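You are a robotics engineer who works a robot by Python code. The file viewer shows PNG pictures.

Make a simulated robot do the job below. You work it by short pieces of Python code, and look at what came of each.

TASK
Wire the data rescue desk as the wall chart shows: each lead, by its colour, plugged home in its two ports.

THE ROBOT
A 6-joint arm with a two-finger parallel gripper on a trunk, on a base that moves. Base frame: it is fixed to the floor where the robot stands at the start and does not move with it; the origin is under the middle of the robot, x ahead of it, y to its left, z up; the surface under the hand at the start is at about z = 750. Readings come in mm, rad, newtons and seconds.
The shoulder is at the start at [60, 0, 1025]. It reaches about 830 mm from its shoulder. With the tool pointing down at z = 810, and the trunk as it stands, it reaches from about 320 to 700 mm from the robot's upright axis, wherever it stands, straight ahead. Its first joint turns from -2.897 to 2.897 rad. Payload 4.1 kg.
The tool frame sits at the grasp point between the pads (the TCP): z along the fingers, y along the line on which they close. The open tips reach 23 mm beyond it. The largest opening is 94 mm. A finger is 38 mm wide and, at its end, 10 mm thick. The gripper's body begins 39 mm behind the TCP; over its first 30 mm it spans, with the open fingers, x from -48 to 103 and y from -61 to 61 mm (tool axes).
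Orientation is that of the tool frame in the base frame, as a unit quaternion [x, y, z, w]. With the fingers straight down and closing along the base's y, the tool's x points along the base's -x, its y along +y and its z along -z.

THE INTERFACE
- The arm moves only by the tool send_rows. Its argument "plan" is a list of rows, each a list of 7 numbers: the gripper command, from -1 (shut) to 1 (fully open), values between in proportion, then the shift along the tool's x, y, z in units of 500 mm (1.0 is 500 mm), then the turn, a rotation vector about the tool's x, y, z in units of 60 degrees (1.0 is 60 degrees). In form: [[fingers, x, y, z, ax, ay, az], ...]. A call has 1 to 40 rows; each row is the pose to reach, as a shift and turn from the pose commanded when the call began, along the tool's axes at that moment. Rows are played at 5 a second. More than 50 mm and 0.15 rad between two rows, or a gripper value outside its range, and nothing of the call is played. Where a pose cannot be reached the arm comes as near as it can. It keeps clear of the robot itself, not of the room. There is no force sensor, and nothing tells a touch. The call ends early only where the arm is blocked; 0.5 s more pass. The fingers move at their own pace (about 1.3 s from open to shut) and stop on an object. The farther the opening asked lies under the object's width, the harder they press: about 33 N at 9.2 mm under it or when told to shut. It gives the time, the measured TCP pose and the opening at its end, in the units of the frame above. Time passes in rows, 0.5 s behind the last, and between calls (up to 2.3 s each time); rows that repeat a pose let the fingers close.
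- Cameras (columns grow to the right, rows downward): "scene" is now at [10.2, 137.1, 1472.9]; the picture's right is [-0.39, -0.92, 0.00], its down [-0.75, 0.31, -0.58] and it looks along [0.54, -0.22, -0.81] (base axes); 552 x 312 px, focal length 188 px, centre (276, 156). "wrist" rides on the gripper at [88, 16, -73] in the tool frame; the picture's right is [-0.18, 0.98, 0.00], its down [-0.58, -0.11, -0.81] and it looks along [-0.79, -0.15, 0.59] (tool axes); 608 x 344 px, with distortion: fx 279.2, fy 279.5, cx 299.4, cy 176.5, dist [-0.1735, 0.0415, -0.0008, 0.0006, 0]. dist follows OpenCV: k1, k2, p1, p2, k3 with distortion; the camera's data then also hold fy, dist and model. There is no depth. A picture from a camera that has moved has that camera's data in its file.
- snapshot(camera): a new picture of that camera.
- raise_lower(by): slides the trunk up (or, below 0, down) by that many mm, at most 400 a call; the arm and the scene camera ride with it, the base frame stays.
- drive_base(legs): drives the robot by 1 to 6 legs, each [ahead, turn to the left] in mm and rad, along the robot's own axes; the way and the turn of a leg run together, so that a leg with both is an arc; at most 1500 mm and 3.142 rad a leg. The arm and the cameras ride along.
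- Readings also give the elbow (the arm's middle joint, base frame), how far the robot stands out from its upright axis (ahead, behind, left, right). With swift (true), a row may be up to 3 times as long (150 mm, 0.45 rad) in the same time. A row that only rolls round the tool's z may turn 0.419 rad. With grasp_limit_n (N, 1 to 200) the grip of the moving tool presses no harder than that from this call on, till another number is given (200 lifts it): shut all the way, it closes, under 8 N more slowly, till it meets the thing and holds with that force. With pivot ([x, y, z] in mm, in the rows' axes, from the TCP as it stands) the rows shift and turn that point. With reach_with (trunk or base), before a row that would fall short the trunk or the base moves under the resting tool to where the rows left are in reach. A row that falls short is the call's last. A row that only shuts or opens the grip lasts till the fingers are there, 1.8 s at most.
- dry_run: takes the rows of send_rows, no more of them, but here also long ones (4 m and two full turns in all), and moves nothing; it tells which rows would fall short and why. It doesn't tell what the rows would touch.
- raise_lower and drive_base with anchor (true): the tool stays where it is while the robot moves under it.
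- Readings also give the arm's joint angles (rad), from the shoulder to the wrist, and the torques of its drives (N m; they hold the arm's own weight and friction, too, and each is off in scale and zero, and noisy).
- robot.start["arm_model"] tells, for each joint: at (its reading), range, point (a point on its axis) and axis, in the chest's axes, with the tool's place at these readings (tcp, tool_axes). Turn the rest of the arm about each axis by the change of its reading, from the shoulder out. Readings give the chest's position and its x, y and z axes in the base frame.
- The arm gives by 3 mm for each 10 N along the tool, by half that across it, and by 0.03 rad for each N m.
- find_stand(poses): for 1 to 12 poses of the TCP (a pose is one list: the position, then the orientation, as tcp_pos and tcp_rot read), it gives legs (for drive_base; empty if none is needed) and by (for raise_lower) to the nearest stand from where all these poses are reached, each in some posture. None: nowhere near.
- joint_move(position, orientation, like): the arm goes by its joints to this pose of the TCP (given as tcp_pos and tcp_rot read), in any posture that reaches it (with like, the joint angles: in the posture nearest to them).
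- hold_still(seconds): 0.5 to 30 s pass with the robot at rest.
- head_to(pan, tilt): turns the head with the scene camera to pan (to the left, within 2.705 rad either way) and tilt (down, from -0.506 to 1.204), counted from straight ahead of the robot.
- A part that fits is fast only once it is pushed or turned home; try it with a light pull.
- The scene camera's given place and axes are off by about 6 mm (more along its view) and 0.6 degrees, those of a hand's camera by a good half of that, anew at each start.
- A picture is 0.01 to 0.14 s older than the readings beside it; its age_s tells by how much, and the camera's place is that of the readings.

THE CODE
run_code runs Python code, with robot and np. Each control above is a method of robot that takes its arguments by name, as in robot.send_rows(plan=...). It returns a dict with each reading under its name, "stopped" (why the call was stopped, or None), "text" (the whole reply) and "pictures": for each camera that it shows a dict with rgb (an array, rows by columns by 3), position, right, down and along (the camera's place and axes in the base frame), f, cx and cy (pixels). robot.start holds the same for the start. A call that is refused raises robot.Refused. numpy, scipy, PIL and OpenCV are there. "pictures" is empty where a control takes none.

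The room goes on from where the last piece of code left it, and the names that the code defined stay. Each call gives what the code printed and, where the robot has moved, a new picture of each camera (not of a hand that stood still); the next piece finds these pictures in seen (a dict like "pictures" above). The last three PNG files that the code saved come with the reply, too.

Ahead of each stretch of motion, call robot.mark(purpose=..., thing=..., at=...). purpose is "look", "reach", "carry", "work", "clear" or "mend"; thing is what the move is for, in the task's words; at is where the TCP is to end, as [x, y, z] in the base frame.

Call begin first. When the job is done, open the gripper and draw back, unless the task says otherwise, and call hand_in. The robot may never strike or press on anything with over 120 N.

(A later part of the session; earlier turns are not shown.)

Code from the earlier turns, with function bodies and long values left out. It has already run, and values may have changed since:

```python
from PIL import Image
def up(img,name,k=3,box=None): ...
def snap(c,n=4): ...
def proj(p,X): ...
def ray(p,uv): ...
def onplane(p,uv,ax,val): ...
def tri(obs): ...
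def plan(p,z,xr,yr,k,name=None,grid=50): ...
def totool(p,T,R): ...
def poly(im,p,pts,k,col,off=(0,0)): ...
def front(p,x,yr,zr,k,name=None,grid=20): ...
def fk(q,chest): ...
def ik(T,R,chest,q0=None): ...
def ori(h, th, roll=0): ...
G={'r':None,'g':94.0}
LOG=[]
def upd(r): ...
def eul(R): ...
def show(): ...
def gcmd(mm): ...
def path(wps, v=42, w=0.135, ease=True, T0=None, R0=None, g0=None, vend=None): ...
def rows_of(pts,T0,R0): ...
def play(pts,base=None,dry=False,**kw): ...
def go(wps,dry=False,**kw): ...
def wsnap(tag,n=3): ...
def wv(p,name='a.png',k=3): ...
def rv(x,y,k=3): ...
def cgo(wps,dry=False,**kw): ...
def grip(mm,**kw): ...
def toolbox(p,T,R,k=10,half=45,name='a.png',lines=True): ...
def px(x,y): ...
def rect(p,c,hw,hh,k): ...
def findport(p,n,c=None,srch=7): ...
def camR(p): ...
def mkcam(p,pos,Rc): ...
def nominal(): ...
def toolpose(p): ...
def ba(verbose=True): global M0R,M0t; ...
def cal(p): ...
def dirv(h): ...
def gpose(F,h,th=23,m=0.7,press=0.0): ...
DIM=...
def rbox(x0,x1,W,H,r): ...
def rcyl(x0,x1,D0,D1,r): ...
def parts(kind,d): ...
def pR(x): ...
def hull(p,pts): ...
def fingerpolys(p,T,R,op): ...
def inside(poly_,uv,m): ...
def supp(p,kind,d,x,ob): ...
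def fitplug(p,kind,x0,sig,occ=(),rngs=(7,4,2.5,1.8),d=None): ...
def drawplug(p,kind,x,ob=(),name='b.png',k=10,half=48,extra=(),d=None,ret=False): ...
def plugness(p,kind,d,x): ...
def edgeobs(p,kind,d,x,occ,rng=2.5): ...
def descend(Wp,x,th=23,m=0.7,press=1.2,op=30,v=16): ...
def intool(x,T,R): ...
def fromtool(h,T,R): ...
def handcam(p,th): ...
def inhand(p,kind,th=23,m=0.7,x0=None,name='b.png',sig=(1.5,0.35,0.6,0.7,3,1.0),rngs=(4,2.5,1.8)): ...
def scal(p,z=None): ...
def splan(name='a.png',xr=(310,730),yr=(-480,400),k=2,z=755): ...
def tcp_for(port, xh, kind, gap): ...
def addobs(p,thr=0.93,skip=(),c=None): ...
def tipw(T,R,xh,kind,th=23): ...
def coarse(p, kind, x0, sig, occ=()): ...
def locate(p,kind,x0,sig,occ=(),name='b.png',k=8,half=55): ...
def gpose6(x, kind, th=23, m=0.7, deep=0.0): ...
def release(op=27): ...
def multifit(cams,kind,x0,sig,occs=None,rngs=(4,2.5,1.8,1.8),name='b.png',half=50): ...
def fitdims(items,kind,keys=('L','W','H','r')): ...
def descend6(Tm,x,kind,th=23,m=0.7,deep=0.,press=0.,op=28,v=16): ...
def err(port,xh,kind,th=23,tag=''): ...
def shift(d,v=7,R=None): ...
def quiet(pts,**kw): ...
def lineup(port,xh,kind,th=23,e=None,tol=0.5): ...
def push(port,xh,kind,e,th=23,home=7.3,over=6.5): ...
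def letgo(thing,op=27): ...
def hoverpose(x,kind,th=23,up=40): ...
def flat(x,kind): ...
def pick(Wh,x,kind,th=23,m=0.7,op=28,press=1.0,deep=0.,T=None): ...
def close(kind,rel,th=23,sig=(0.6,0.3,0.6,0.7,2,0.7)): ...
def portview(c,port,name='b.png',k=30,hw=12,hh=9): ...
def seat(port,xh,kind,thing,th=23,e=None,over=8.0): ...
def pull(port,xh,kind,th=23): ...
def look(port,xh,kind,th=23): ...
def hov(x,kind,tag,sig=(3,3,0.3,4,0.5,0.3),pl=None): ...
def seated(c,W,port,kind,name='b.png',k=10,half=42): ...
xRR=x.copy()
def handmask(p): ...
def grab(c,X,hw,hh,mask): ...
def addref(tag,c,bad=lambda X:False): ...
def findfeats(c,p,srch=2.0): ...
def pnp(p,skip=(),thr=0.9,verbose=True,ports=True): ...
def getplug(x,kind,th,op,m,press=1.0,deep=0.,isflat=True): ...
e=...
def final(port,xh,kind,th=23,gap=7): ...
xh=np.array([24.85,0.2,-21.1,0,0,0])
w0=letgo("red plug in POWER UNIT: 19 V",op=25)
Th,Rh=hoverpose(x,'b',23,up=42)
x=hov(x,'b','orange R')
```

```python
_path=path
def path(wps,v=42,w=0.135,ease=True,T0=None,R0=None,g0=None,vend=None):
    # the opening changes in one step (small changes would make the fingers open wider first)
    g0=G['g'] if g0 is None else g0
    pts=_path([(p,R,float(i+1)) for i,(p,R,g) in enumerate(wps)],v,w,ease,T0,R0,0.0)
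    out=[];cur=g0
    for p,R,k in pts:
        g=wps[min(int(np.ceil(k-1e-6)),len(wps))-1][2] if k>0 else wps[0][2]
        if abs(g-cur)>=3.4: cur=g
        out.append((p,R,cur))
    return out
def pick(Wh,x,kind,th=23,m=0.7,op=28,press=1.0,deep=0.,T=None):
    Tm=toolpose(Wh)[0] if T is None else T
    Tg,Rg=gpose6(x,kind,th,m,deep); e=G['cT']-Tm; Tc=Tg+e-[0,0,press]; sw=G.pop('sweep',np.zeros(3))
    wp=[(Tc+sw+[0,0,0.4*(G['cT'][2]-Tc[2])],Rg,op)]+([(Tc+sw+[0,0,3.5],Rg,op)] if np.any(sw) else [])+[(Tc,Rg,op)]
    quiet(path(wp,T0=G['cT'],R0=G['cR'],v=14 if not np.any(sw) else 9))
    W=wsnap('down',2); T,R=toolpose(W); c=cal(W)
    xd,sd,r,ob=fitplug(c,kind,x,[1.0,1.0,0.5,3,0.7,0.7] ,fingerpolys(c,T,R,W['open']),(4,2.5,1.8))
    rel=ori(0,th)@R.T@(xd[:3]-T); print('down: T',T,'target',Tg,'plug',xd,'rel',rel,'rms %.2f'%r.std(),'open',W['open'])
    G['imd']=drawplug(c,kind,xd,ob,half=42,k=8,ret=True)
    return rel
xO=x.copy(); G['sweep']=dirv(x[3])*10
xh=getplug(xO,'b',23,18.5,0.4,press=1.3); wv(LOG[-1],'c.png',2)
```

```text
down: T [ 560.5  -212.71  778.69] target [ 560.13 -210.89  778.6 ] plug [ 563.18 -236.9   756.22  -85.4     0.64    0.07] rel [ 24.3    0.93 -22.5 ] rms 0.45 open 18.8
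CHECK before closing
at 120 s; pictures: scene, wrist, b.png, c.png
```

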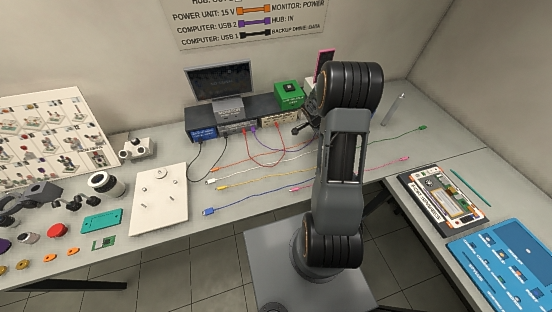

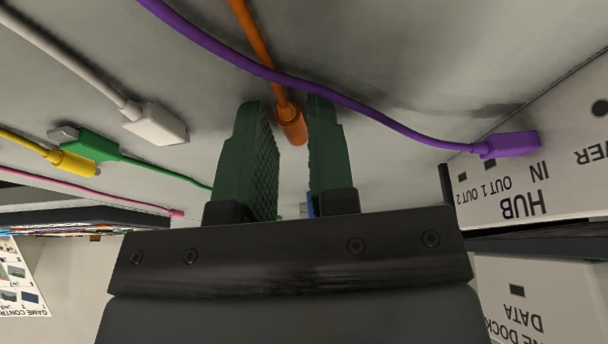

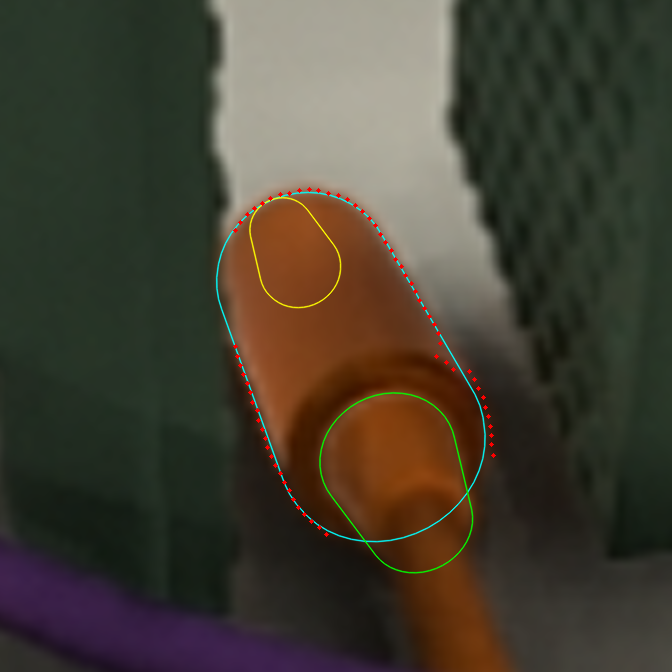

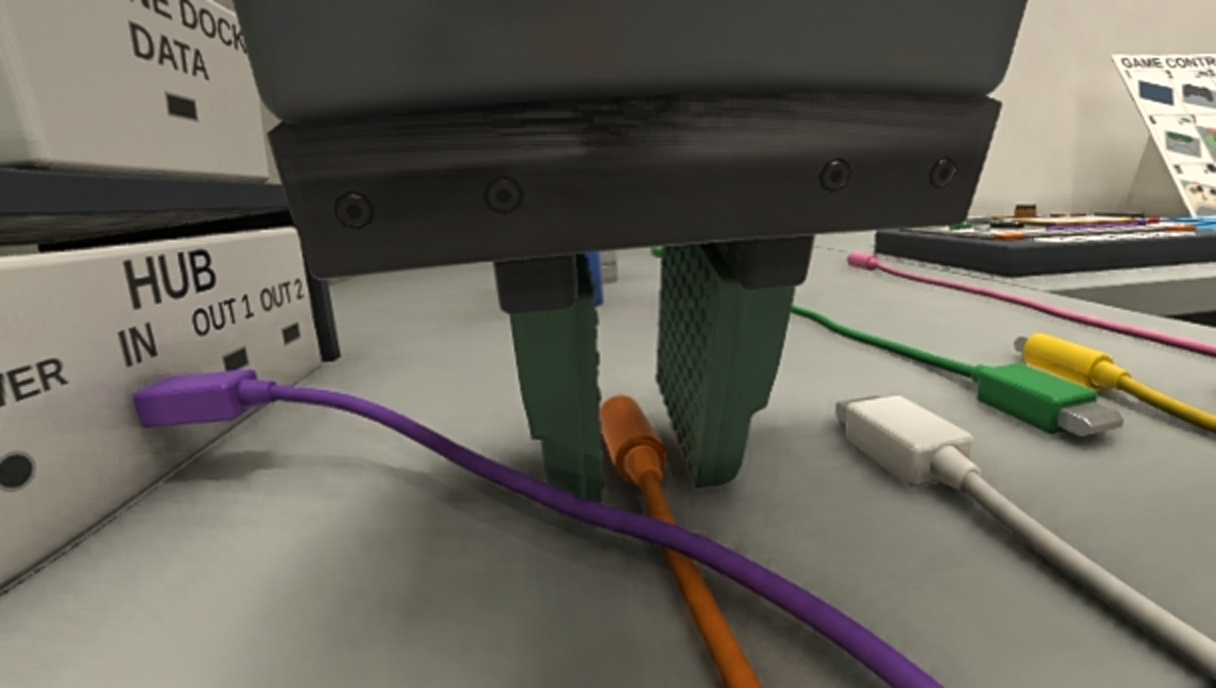

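```python
def recheck(x,kind,th):
    W=wsnap('down',2); T,R=toolpose(W); c=cal(W)
    xd,sd,r,ob=fitplug(c,kind,x,[1.0,1.0,0.5,3,0.7,0.7] ,fingerpolys(c,T,R,W['open']),(4,2.5,1.8))
    rel=ori(0,th)@R.T@(xd[:3]-T); print('T',T,'plug',xd,'rel',rel,'rms %.2f'%r.std()); G['imd']=drawplug(c,kind,xd,ob,half=42,k=8,ret=True); return rel
c0=G['cT'].copy(); b=-dirv(xO[3])
quiet([(c0+b*2.3+[0,0,1.8],G['cR'],G['g']),(c0+b*2.3,G['cR'],G['g'])])
rel=recheck(flat(xO,'b'),'b',23)
if 25.8<rel[0]<28: xh=close('b',rel,23,sig=(0.4,0.25,0.5,0.6,0.8,0.01))
```

```text
T [ 559.89 -208.59  779.58] plug [ 562.56 -237.51  756.68  -85.41    0.69   -0.07] rel [ 29.03   0.57 -22.9 ] rms 0.48
at 121 s; pictures: scene, wrist
```

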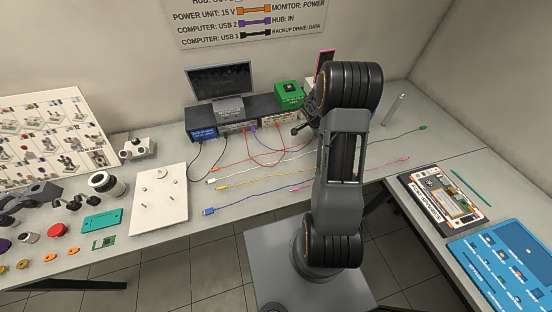

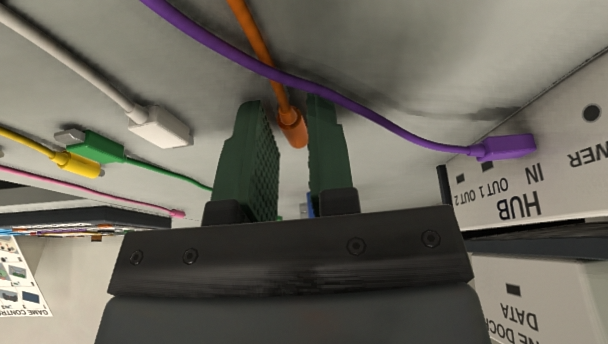

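```python
c0=G['cT'].copy()
quiet([(c0-b*2.7+[0,0,1.8],G['cR'],G['g']),(c0-b*2.7,G['cR'],G['g'])])
rel=recheck(flat(xO,'b'),'b',23)
if 25.8<rel[0]<28: xh=close('b',rel,23,sig=(0.4,0.25,0.5,0.6,0.8,0.01))
```

```text
T [ 560.18 -210.53  779.44] plug [ 562.82 -237.34  756.52  -85.57    0.61    0.08] rel [ 26.94   0.69 -22.91] rms 0.52
opening 9.8
in hand [ 27.03   0.31 -22.94  -0.03  -0.01   0.  ] (expected [ 26.94   0.1  -22.91] ) sd [0.39 0.17 0.25 0.6  0.8  0.01] rms 0.50 n 19
at 122 s; pictures: scene, wrist, b.png
```

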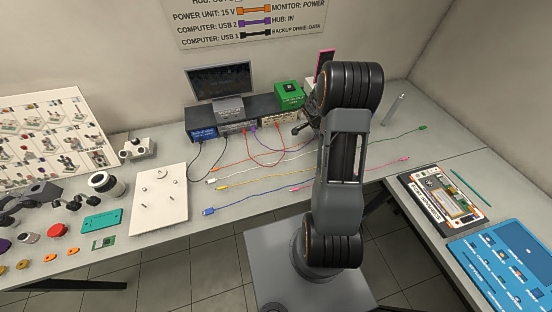

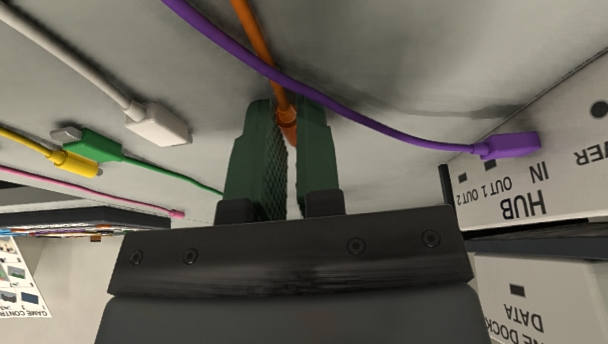

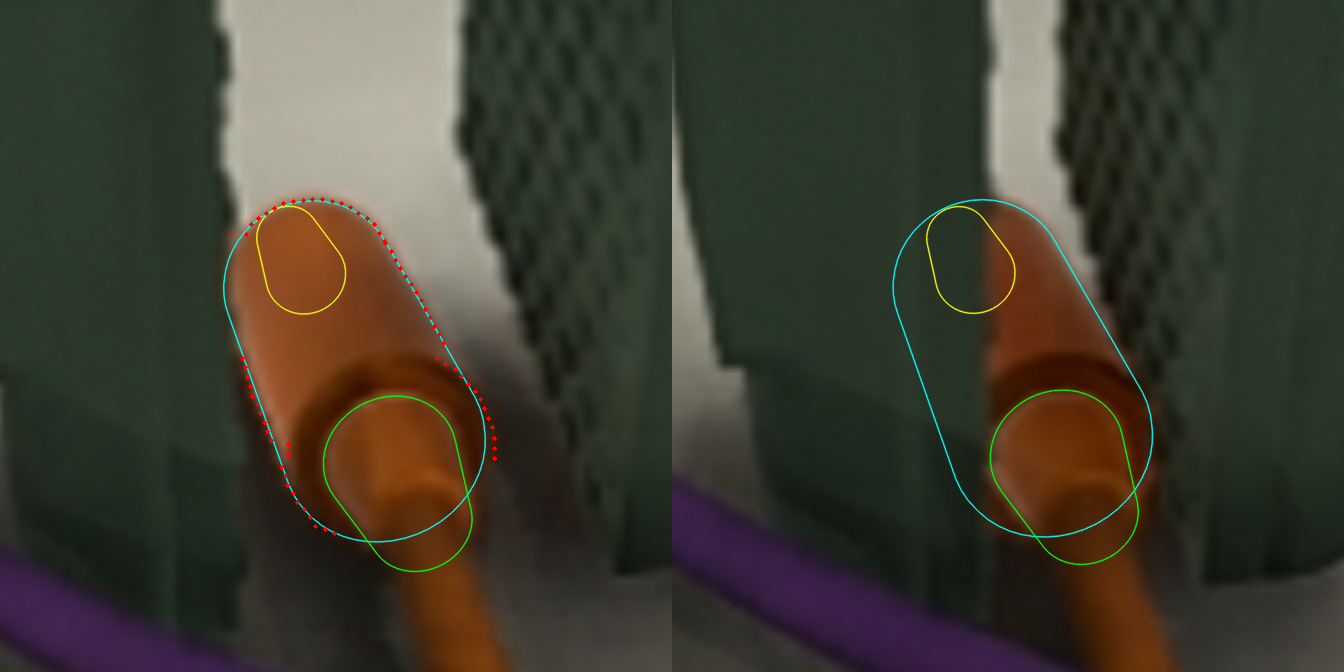

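```python
xh=np.array([27.0,0.25,-23.0,0,0,0])
wp=[([553,-216,800],ori(-88,23),0),([500,-218,815],ori(-92,23),0),([455,-185,832],ori(-70,23),0),([515,-112,845],ori(-22,23),0),([595,-88,810],ori(-2,23),0)]+final('p15',xh,'b')
robot.mark(purpose="carry",thing="orange lead to POWER UNIT: 15 V",at=list(wp[-1][0]))
cgo(wp,v=32)
e=look('p15',xh,'b'); wv(G['W'],'c.png',2)
S=splan(xr=(330,730),yr=(-400,400))
```

```text
t 126.3 tcp [647.0, -83.2, 794.2] h/tilt/roll [ 0.2  22.84 -0.16] open 9.7 q [0.185, 0.562, 0.0, 1.855, 0.215, 0.337, -0.379] chest [78.5, -0.7, 940.4] stopped None
standoff tip-port [-6.33  1.09 -0.66] ang [ 0.27 -0.09 -0.13] T-cmd [ 0.71  2.28 -0.6 ] tau [0.72, -23.6, -0.31, -3.78, 0.16, -0.65, -0.05]
pnp ['p12', 'h_pow', 'h_out1', 'h_out2', 'dock'] +17 labels corr [ 0.17  0.41  0.45  0.28 -0.01  1.11] rms 0.18 T [646.94 -82.9  794.  ] eul [ 0.27 22.91 -0.13]
in hand [ 26.99   0.13 -22.58   0.25  -1.96   0.  ] (expected [ 27.     0.25 -23.  ] ) sd [0.39 0.18 0.27 0.45 1.13 0.5 ] rms 0.15 n 15
at 126 s; pictures: scene, wrist, b.png, c.png, a.png
```

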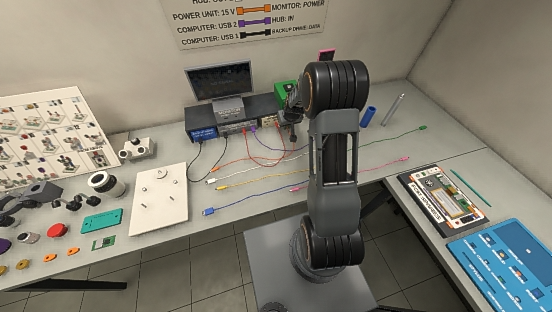

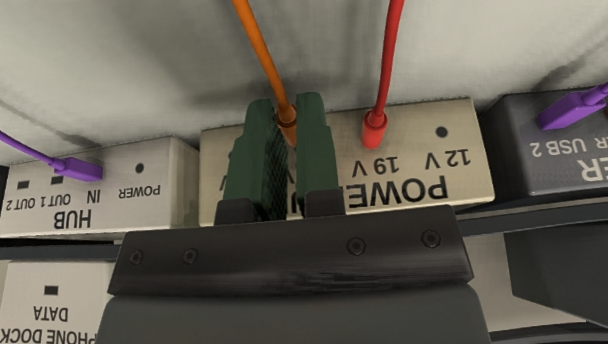

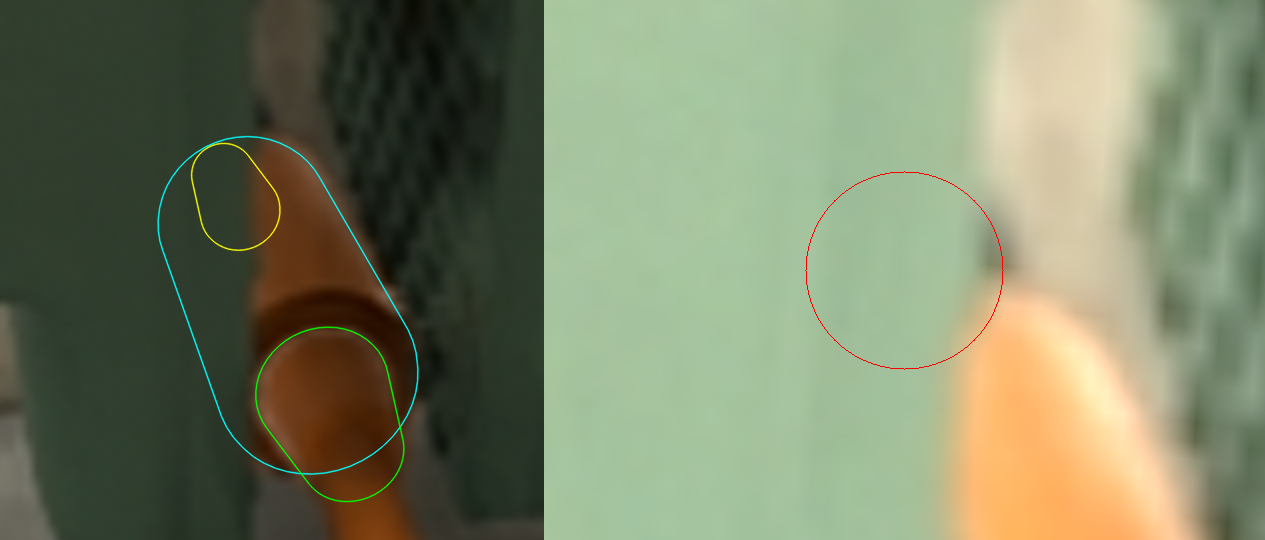

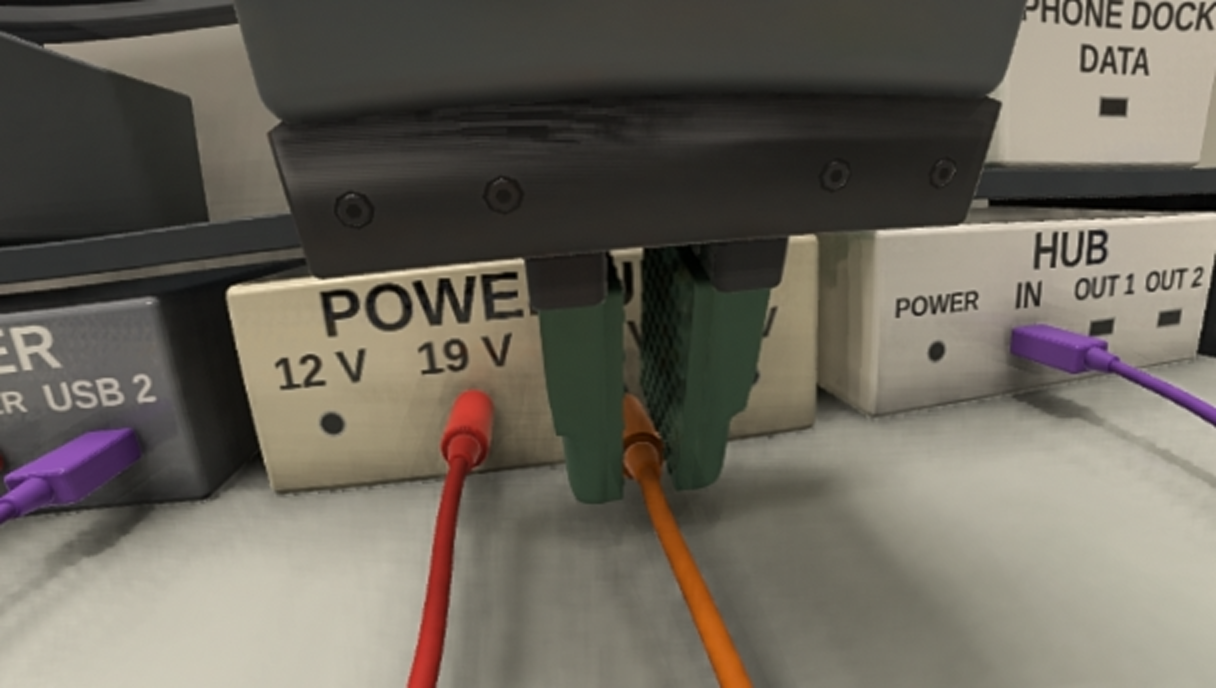

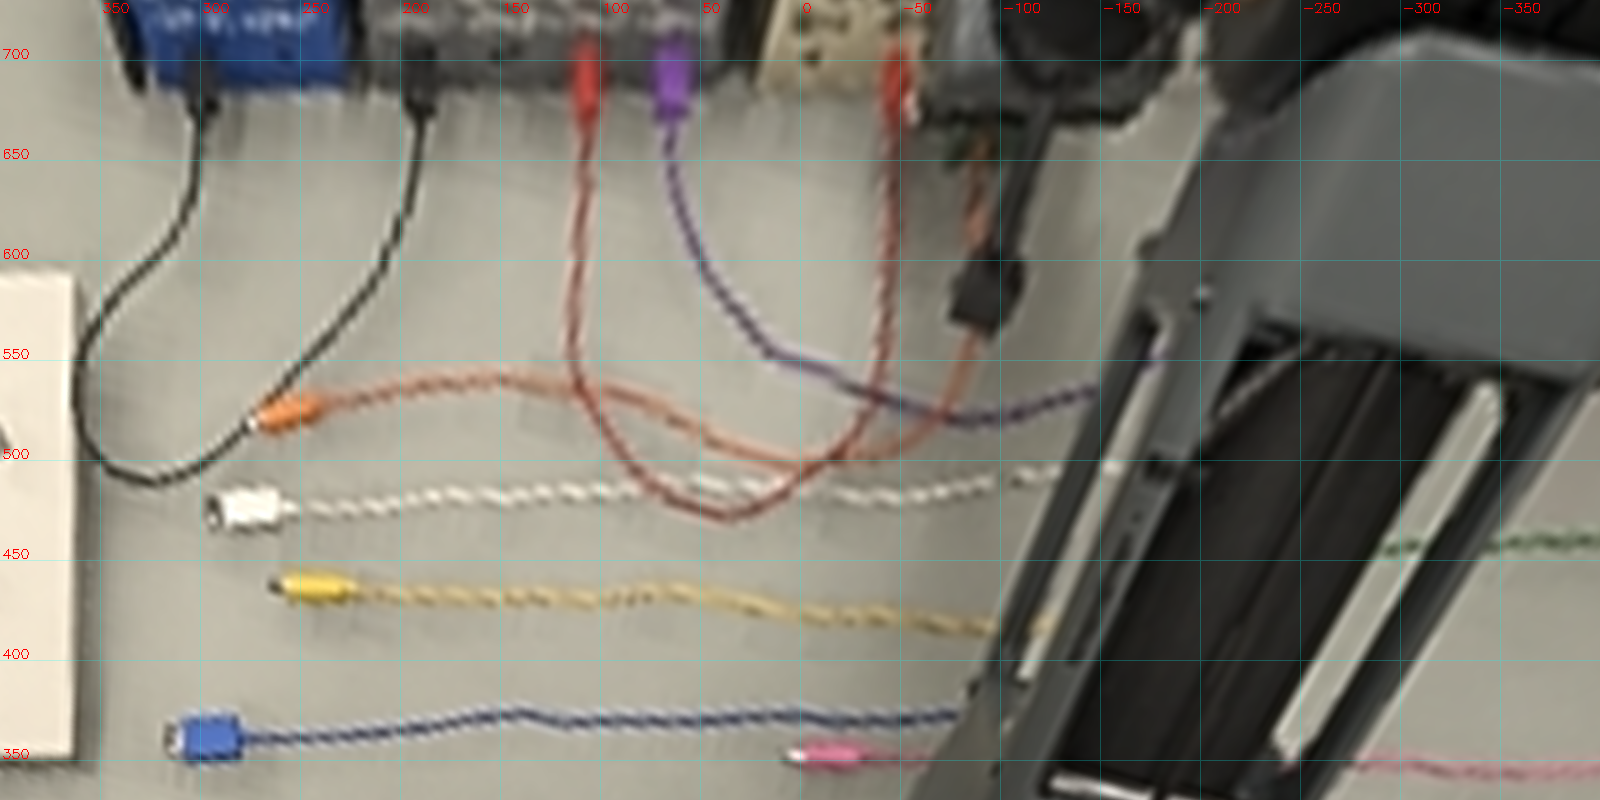

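```python
xh=np.array([27.0,0.2,-22.85,0,0,0])
ok=seat('p15',xh,'b',"orange plug into POWER UNIT: 15 V",th=23,e=e+[0,-0.05,0.15])
print(G['r']['chest position'])
```

```text
lined tip-port [-2.34 -0.37  0.17] ang [ 0.21 -0.11 -0.1 ] T-cmd [ 0.87  1.93 -0.57] tau [0.38, -23.04, -0.23, -4.08, 0.05, -0.59, -0.02]
pushed tip-port [8.24 0.19 0.3 ] ang [ 0.06 -0.54 -0.05] T-cmd [-7.02  2.27  0.04] tau [-2.7, -27.22, -0.33, -9.19, 0.32, -4.2, -0.06]
pulled tip-port [8.23 0.17 0.37] ang [ 0.15 -0.07 -0.22] T-cmd [ 2.29  2.26 -0.38] tau [-1.54, -24.93, -0.4, -3.7, 0.01, -0.05, -0.03]
HOLDS
[78.1, 1.0, 940.0]
at 129 s; pictures: scene, wrist
```

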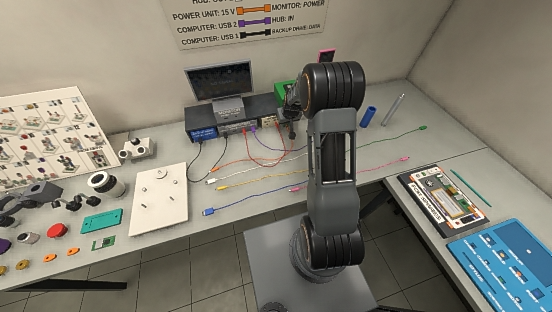

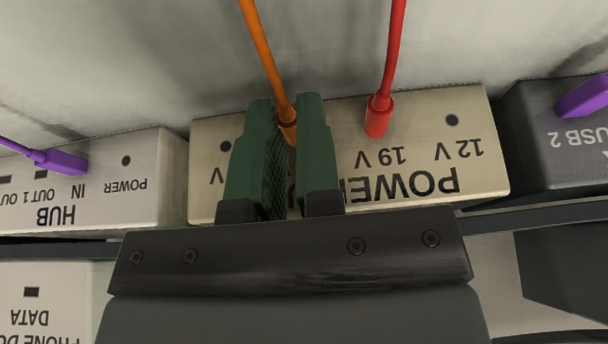

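```python
w0=letgo("orange plug in POWER UNIT: 15 V",op=26)
x=flat(np.array([503,-219.5,0,-87.]),'u'); Th,Rh=hoverpose(x,'u',23,up=40)
robot.mark(purpose="reach",thing="white lead, right plug",at=list(Th-[0,0,40]))
cgo([w0,([580,-135,850],ori(-35,23),26),(Th,Rh,26)],v=44)
x=hov(x,'u','white R')
```

```text
t 133.2 tcp [501.5, -188.7, 819.3] h/tilt/roll [-86.9   23.02   0.2 ] open 25.8 q [0.319, 0.346, 0.0, 2.122, -0.665, 0.627, 1.733] chest [78.2, 0.3, 941.5] stopped None
plug [ 498.87 -230.9   754.83  -86.82   -0.08   -0.05] sd [0.25 0.47 0.29 0.58 0.48 0.3 ] rms 0.94 n 64
at 133 s; pictures: scene, wrist, c.png, a.png
```

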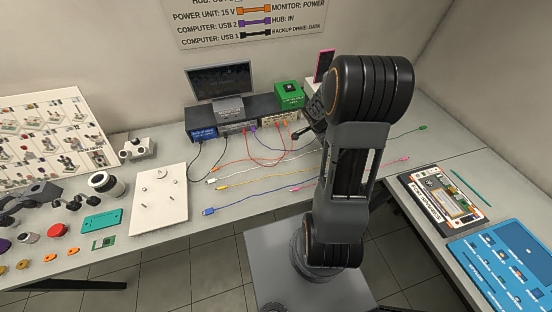

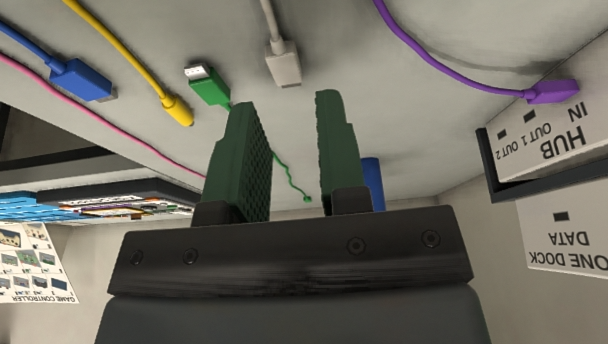

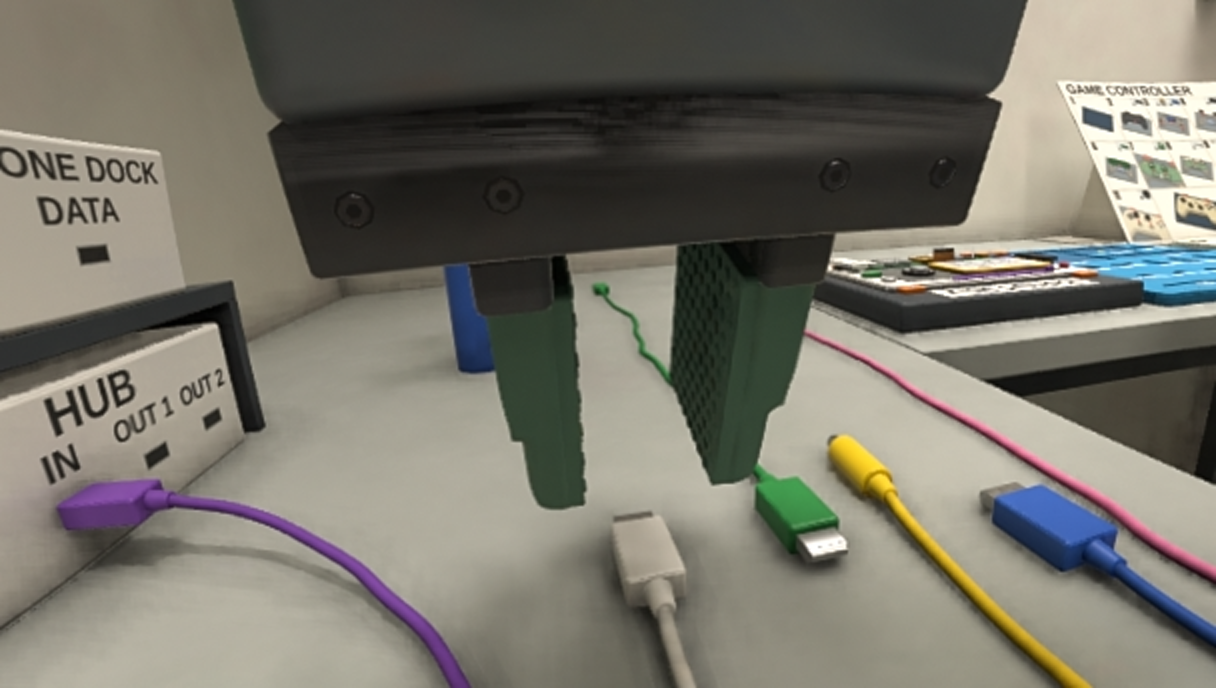

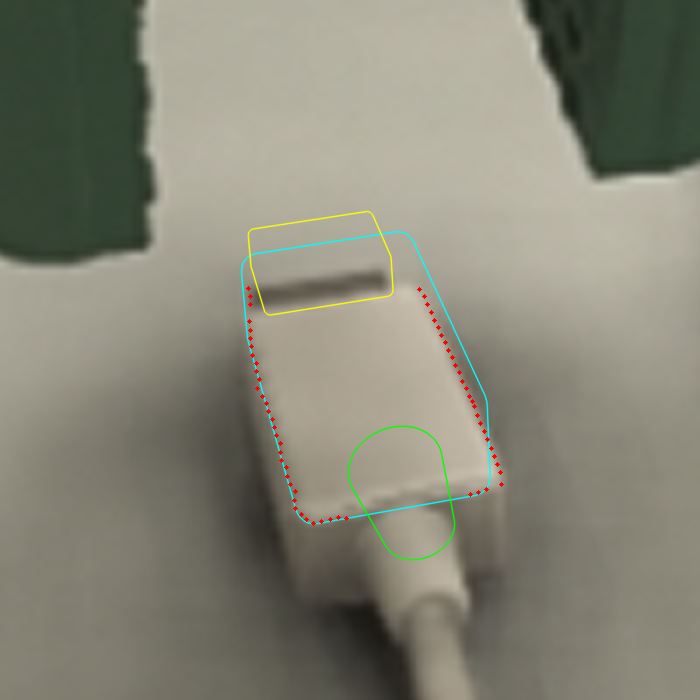

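```python
DIM['w']=dict(DIM['u'])
_parts=parts; _plugness=plugness
def parts(kind,d):
    if kind!='w': return _parts(kind,d)
    b,t,r=_parts('u',d); a=np.linspace(0,2*np.pi,16,endpoint=False)
    top=np.concatenate([np.stack([x+1.05*np.cos(a),y+1.05*np.sin(a),np.full_like(a,d['H']/2-0.45)],1) for x in(-d['L']+1.5,-1.5) for y in(-d['W']/2+1.5,d['W']/2-1.5)])
    return top,t,r
def plugness(p,kind,d,x):
    if kind=='w': return p['rgb'].astype(float).mean(-1)/60
    return _plugness(p,kind,d,x)
Wh=G['Wh']; c=G['ch']; T,R=toolpose(Wh)
x,sd,r,ob=fitplug(c,'w',flat(np.array([502,-219,0,-87.]),'u'),[3,3,0.2,4,0.3,0.3],(),(4,2.5,1.8,1.5)); print(x,sd,r.std())
Image.fromarray(np.hstack([drawplug(c,'w',x,ob,k=8,half=42,ret=True),drawplug(c,'u',x,k=8,half=42,ret=True)])).save('a.png')
```

```text
[ 497.89 -220.86  755.04  -95.6     0.32    0.19] [0.18 0.34 0.2  0.47 0.26 0.29] 0.9292956410815141
at 133 s; pictures: a.png
```

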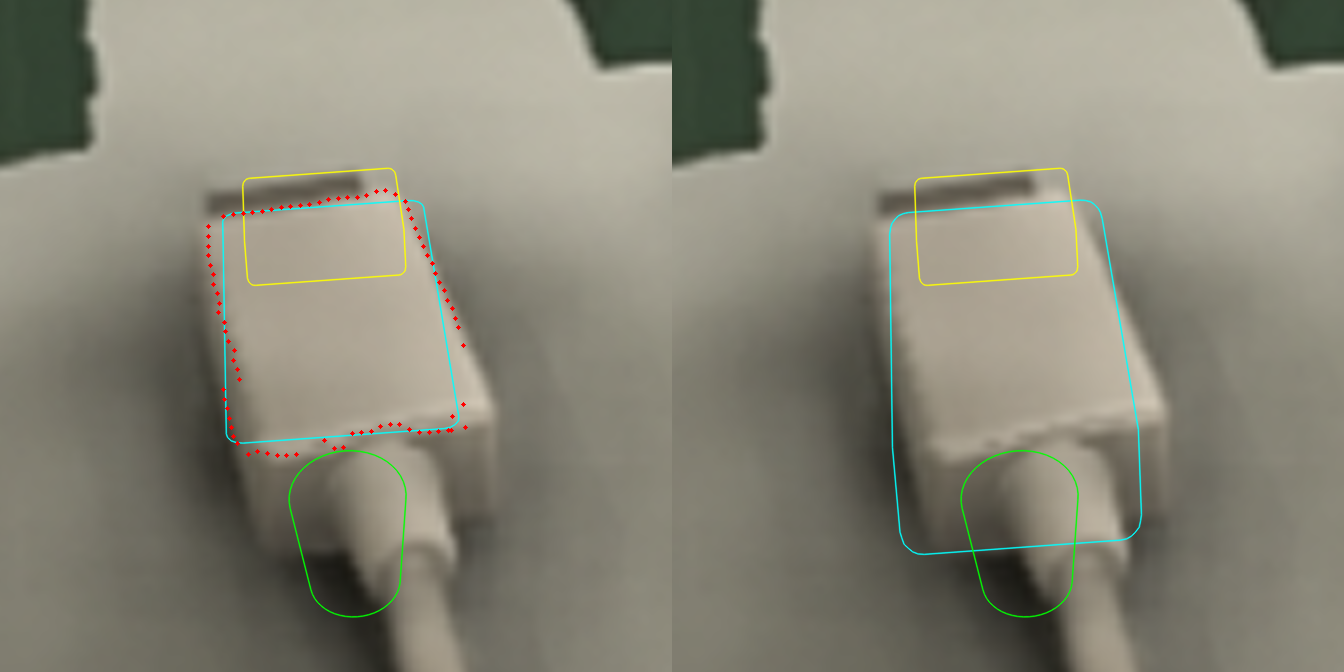

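```python
def multistart(c,kind,x0,sig,occ=(),span=(3,3,6)):
    best=None; rng=np.random.default_rng(1)
    for it in range(14):
        xs=np.array(x0,float)
        if it: xs[[0,1,3]]+=rng.uniform(-1,1,3)*span
        try: x,sd,r,ob=fitplug(c,kind,xs,sig,occ,(3,2.2,1.6))
        except Exception: continue
        sc=np.exp(-0.5*(r/0.4)**2).sum()
        if best is None or sc>best[0]: best=(sc,x,sd,r,ob)
    print('plug',best[1],'sd',best[2],'rms %.2f n %d'%(best[3].std(),len(best[3]))); return best[1],best[4]
x,ob=multistart(c,'w',flat(np.array([499.5,-220.5,0,-87.]),'u'),[3,3,0.2,4,0.3,0.3])
Image.fromarray(np.hstack([drawplug(c,'w',x,ob,k=8,half=42,ret=True),drawplug(c,'u',x,k=8,half=42,ret=True)])).save('a.png')
```

```text
plug [ 499.59 -221.04  755.03  -87.2     0.44    0.21] sd [0.11 0.34 0.2  0.31 0.27 0.29] rms 0.54 n 93
at 133 s; pictures: a.png
```

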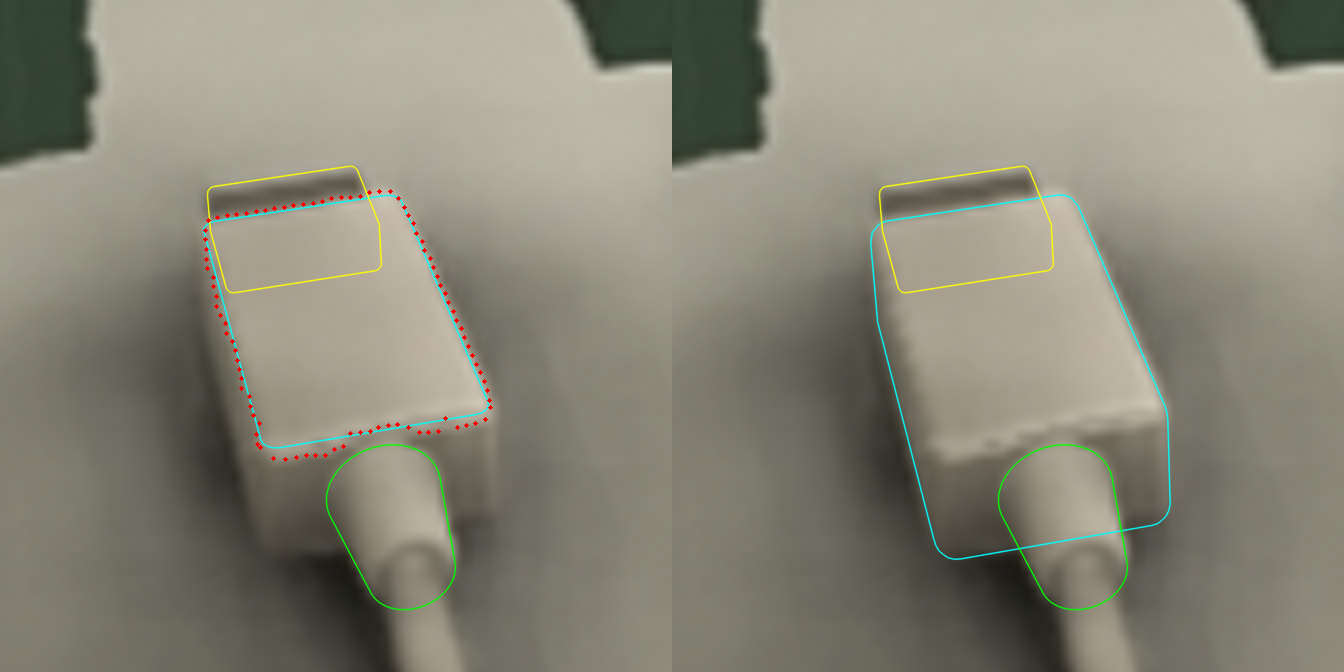

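```python
x[1]-=0.3
xh=getplug(x,'w',23,26,0.7)
```

```text
down: T [ 499.28 -193.73  778.69] target [ 498.26 -194.2   778.6 ] plug [ 500.27 -221.01  754.6   -86.84    0.09   -0.08] rel [ 27.27  -0.43 -24.12] rms 0.68 open 25.8
opening 14.7
in hand [ 27.15  -0.22 -23.82   0.09  -0.49  -0.06] (expected [ 27.22   0.1  -24.1 ] ) sd [0.38 0.22 0.19 0.59 0.36 0.47] rms 0.71 n 40
at 135 s; pictures: scene, wrist, b.png
```

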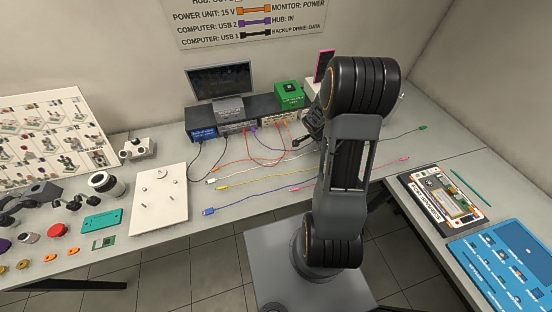

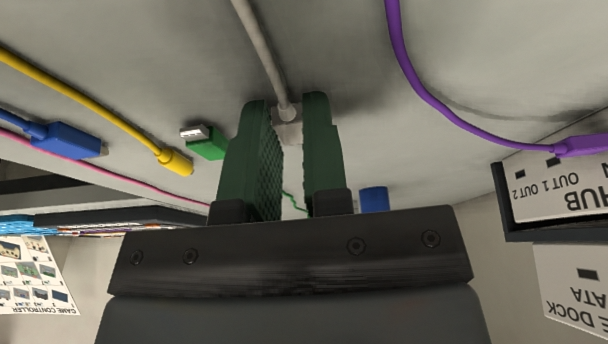

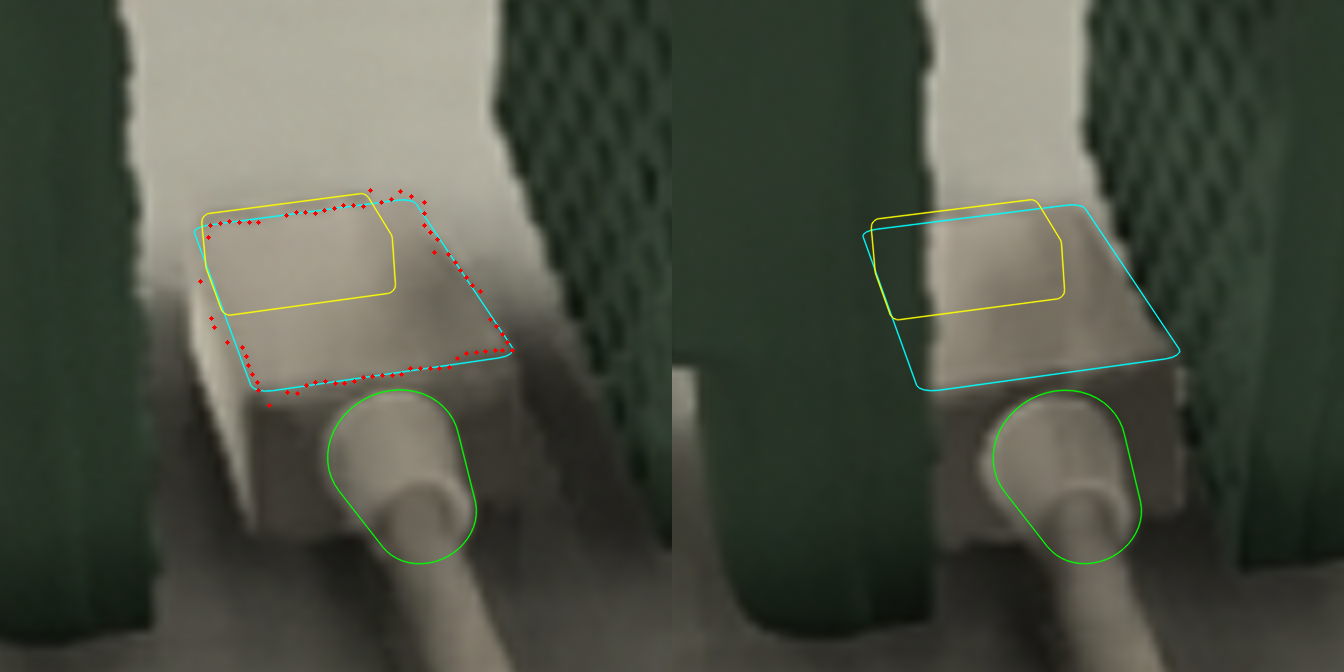

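```python
xh=np.array([27.2,0.2,-23.8,0,0,0])
robot.mark(purpose="carry",thing="white lead to HUB: OUT 2",at=[440,-380,1050])
cgo([(G['cT']+[-4,-12,30],ori(-88,23),0),([462,-300,890],ori(-92,23),0),([440,-380,1050],ori(-90,23),0)],v=32)
S=splan(xr=(330,730),yr=(-400,400))
```

```text
t 138.4 tcp [440.4, -378.9, 1050.2] h/tilt/roll [-90.11  22.92   0.27] open 14.7 q [0.799, 0.192, 0.0, 1.562, -0.305, 1.11, 0.873] chest [78.2, 0.3, 941.5] stopped None
at 138 s; pictures: scene, wrist, a.png
```

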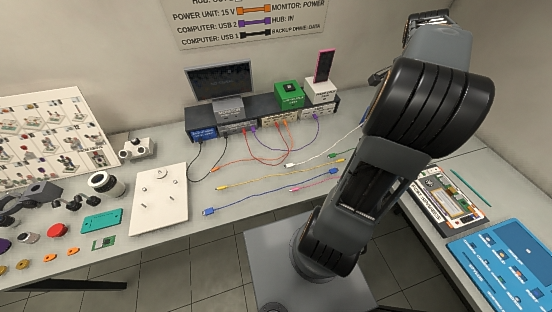

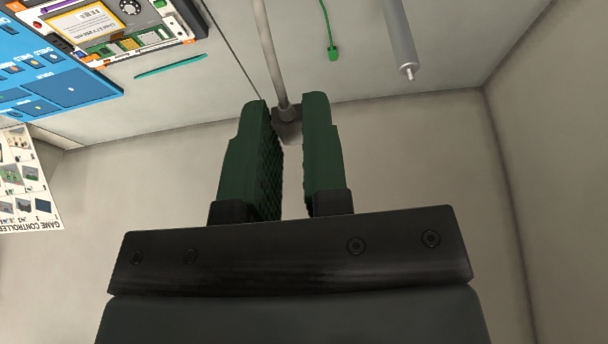

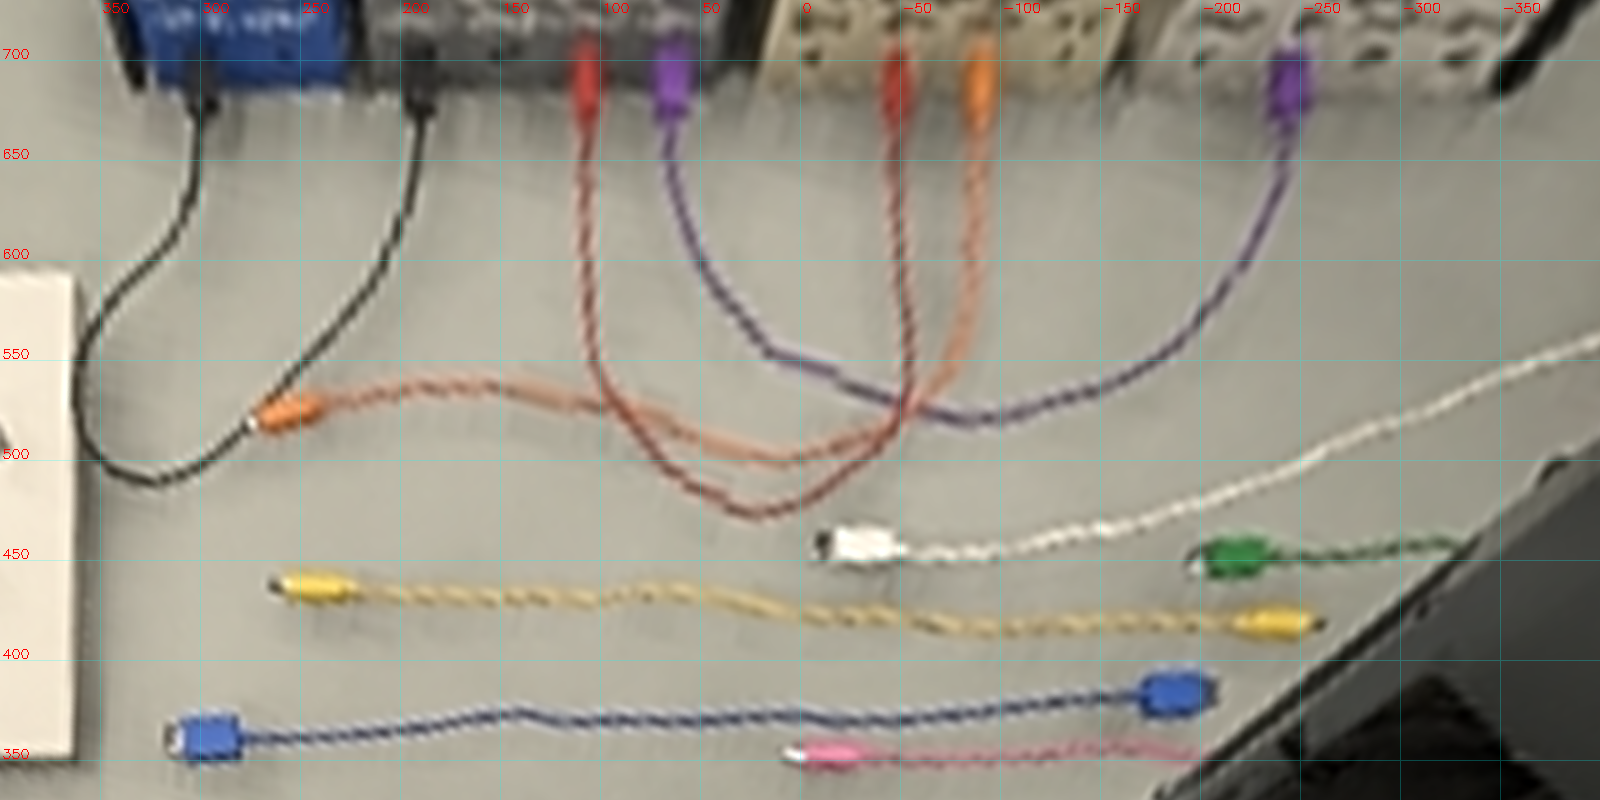

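```python
wp=[([555,-370,965],ori(-58,23),0),([600,-332,845],ori(-12,23),0)]+final('h_out2',xh,'u')
robot.mark(purpose="carry",thing="white lead to HUB: OUT 2",at=list(wp[-1][0]))
cgo(wp,v=36)
e=look('h_out2',xh,'w'); wv(G['W'],'c.png',2)
S=splan(xr=(330,730),yr=(-500,300))
```

```text
t 141.8 tcp [646.7, -315.8, 795.9] h/tilt/roll [ 0.22 23.07 -0.05] open 14.7 q [0.623, 0.805, 0.0, 1.408, 0.394, 0.635, -0.911] chest [78.2, 0.2, 941.5] stopped None
standoff tip-port [-6.38  0.73 -0.25] ang [ 0.06  0.04 -0.09] T-cmd [ 0.6   2.03 -0.27] tau [0.31, -28.45, -0.18, -4.36, 0.37, -0.46, -0.03]
pnp ['h_pow', 'h_out1'] +5 labels corr [ 0.27 -0.25 -0.31 -0.67 -0.38 -1.67] rms 0.34 T [ 646.51 -316.58  795.13] eul [ 0.06 23.04 -0.09]
in hand [ 27.12   0.02 -23.41   0.01   0.25   0.07] (expected [ 27.2   0.2 -23.8] ) sd [0.38 0.16 0.18 0.5  0.36 0.48] rms 0.38 n 46
at 142 s; pictures: scene, wrist, b.png, c.png, a.png
```

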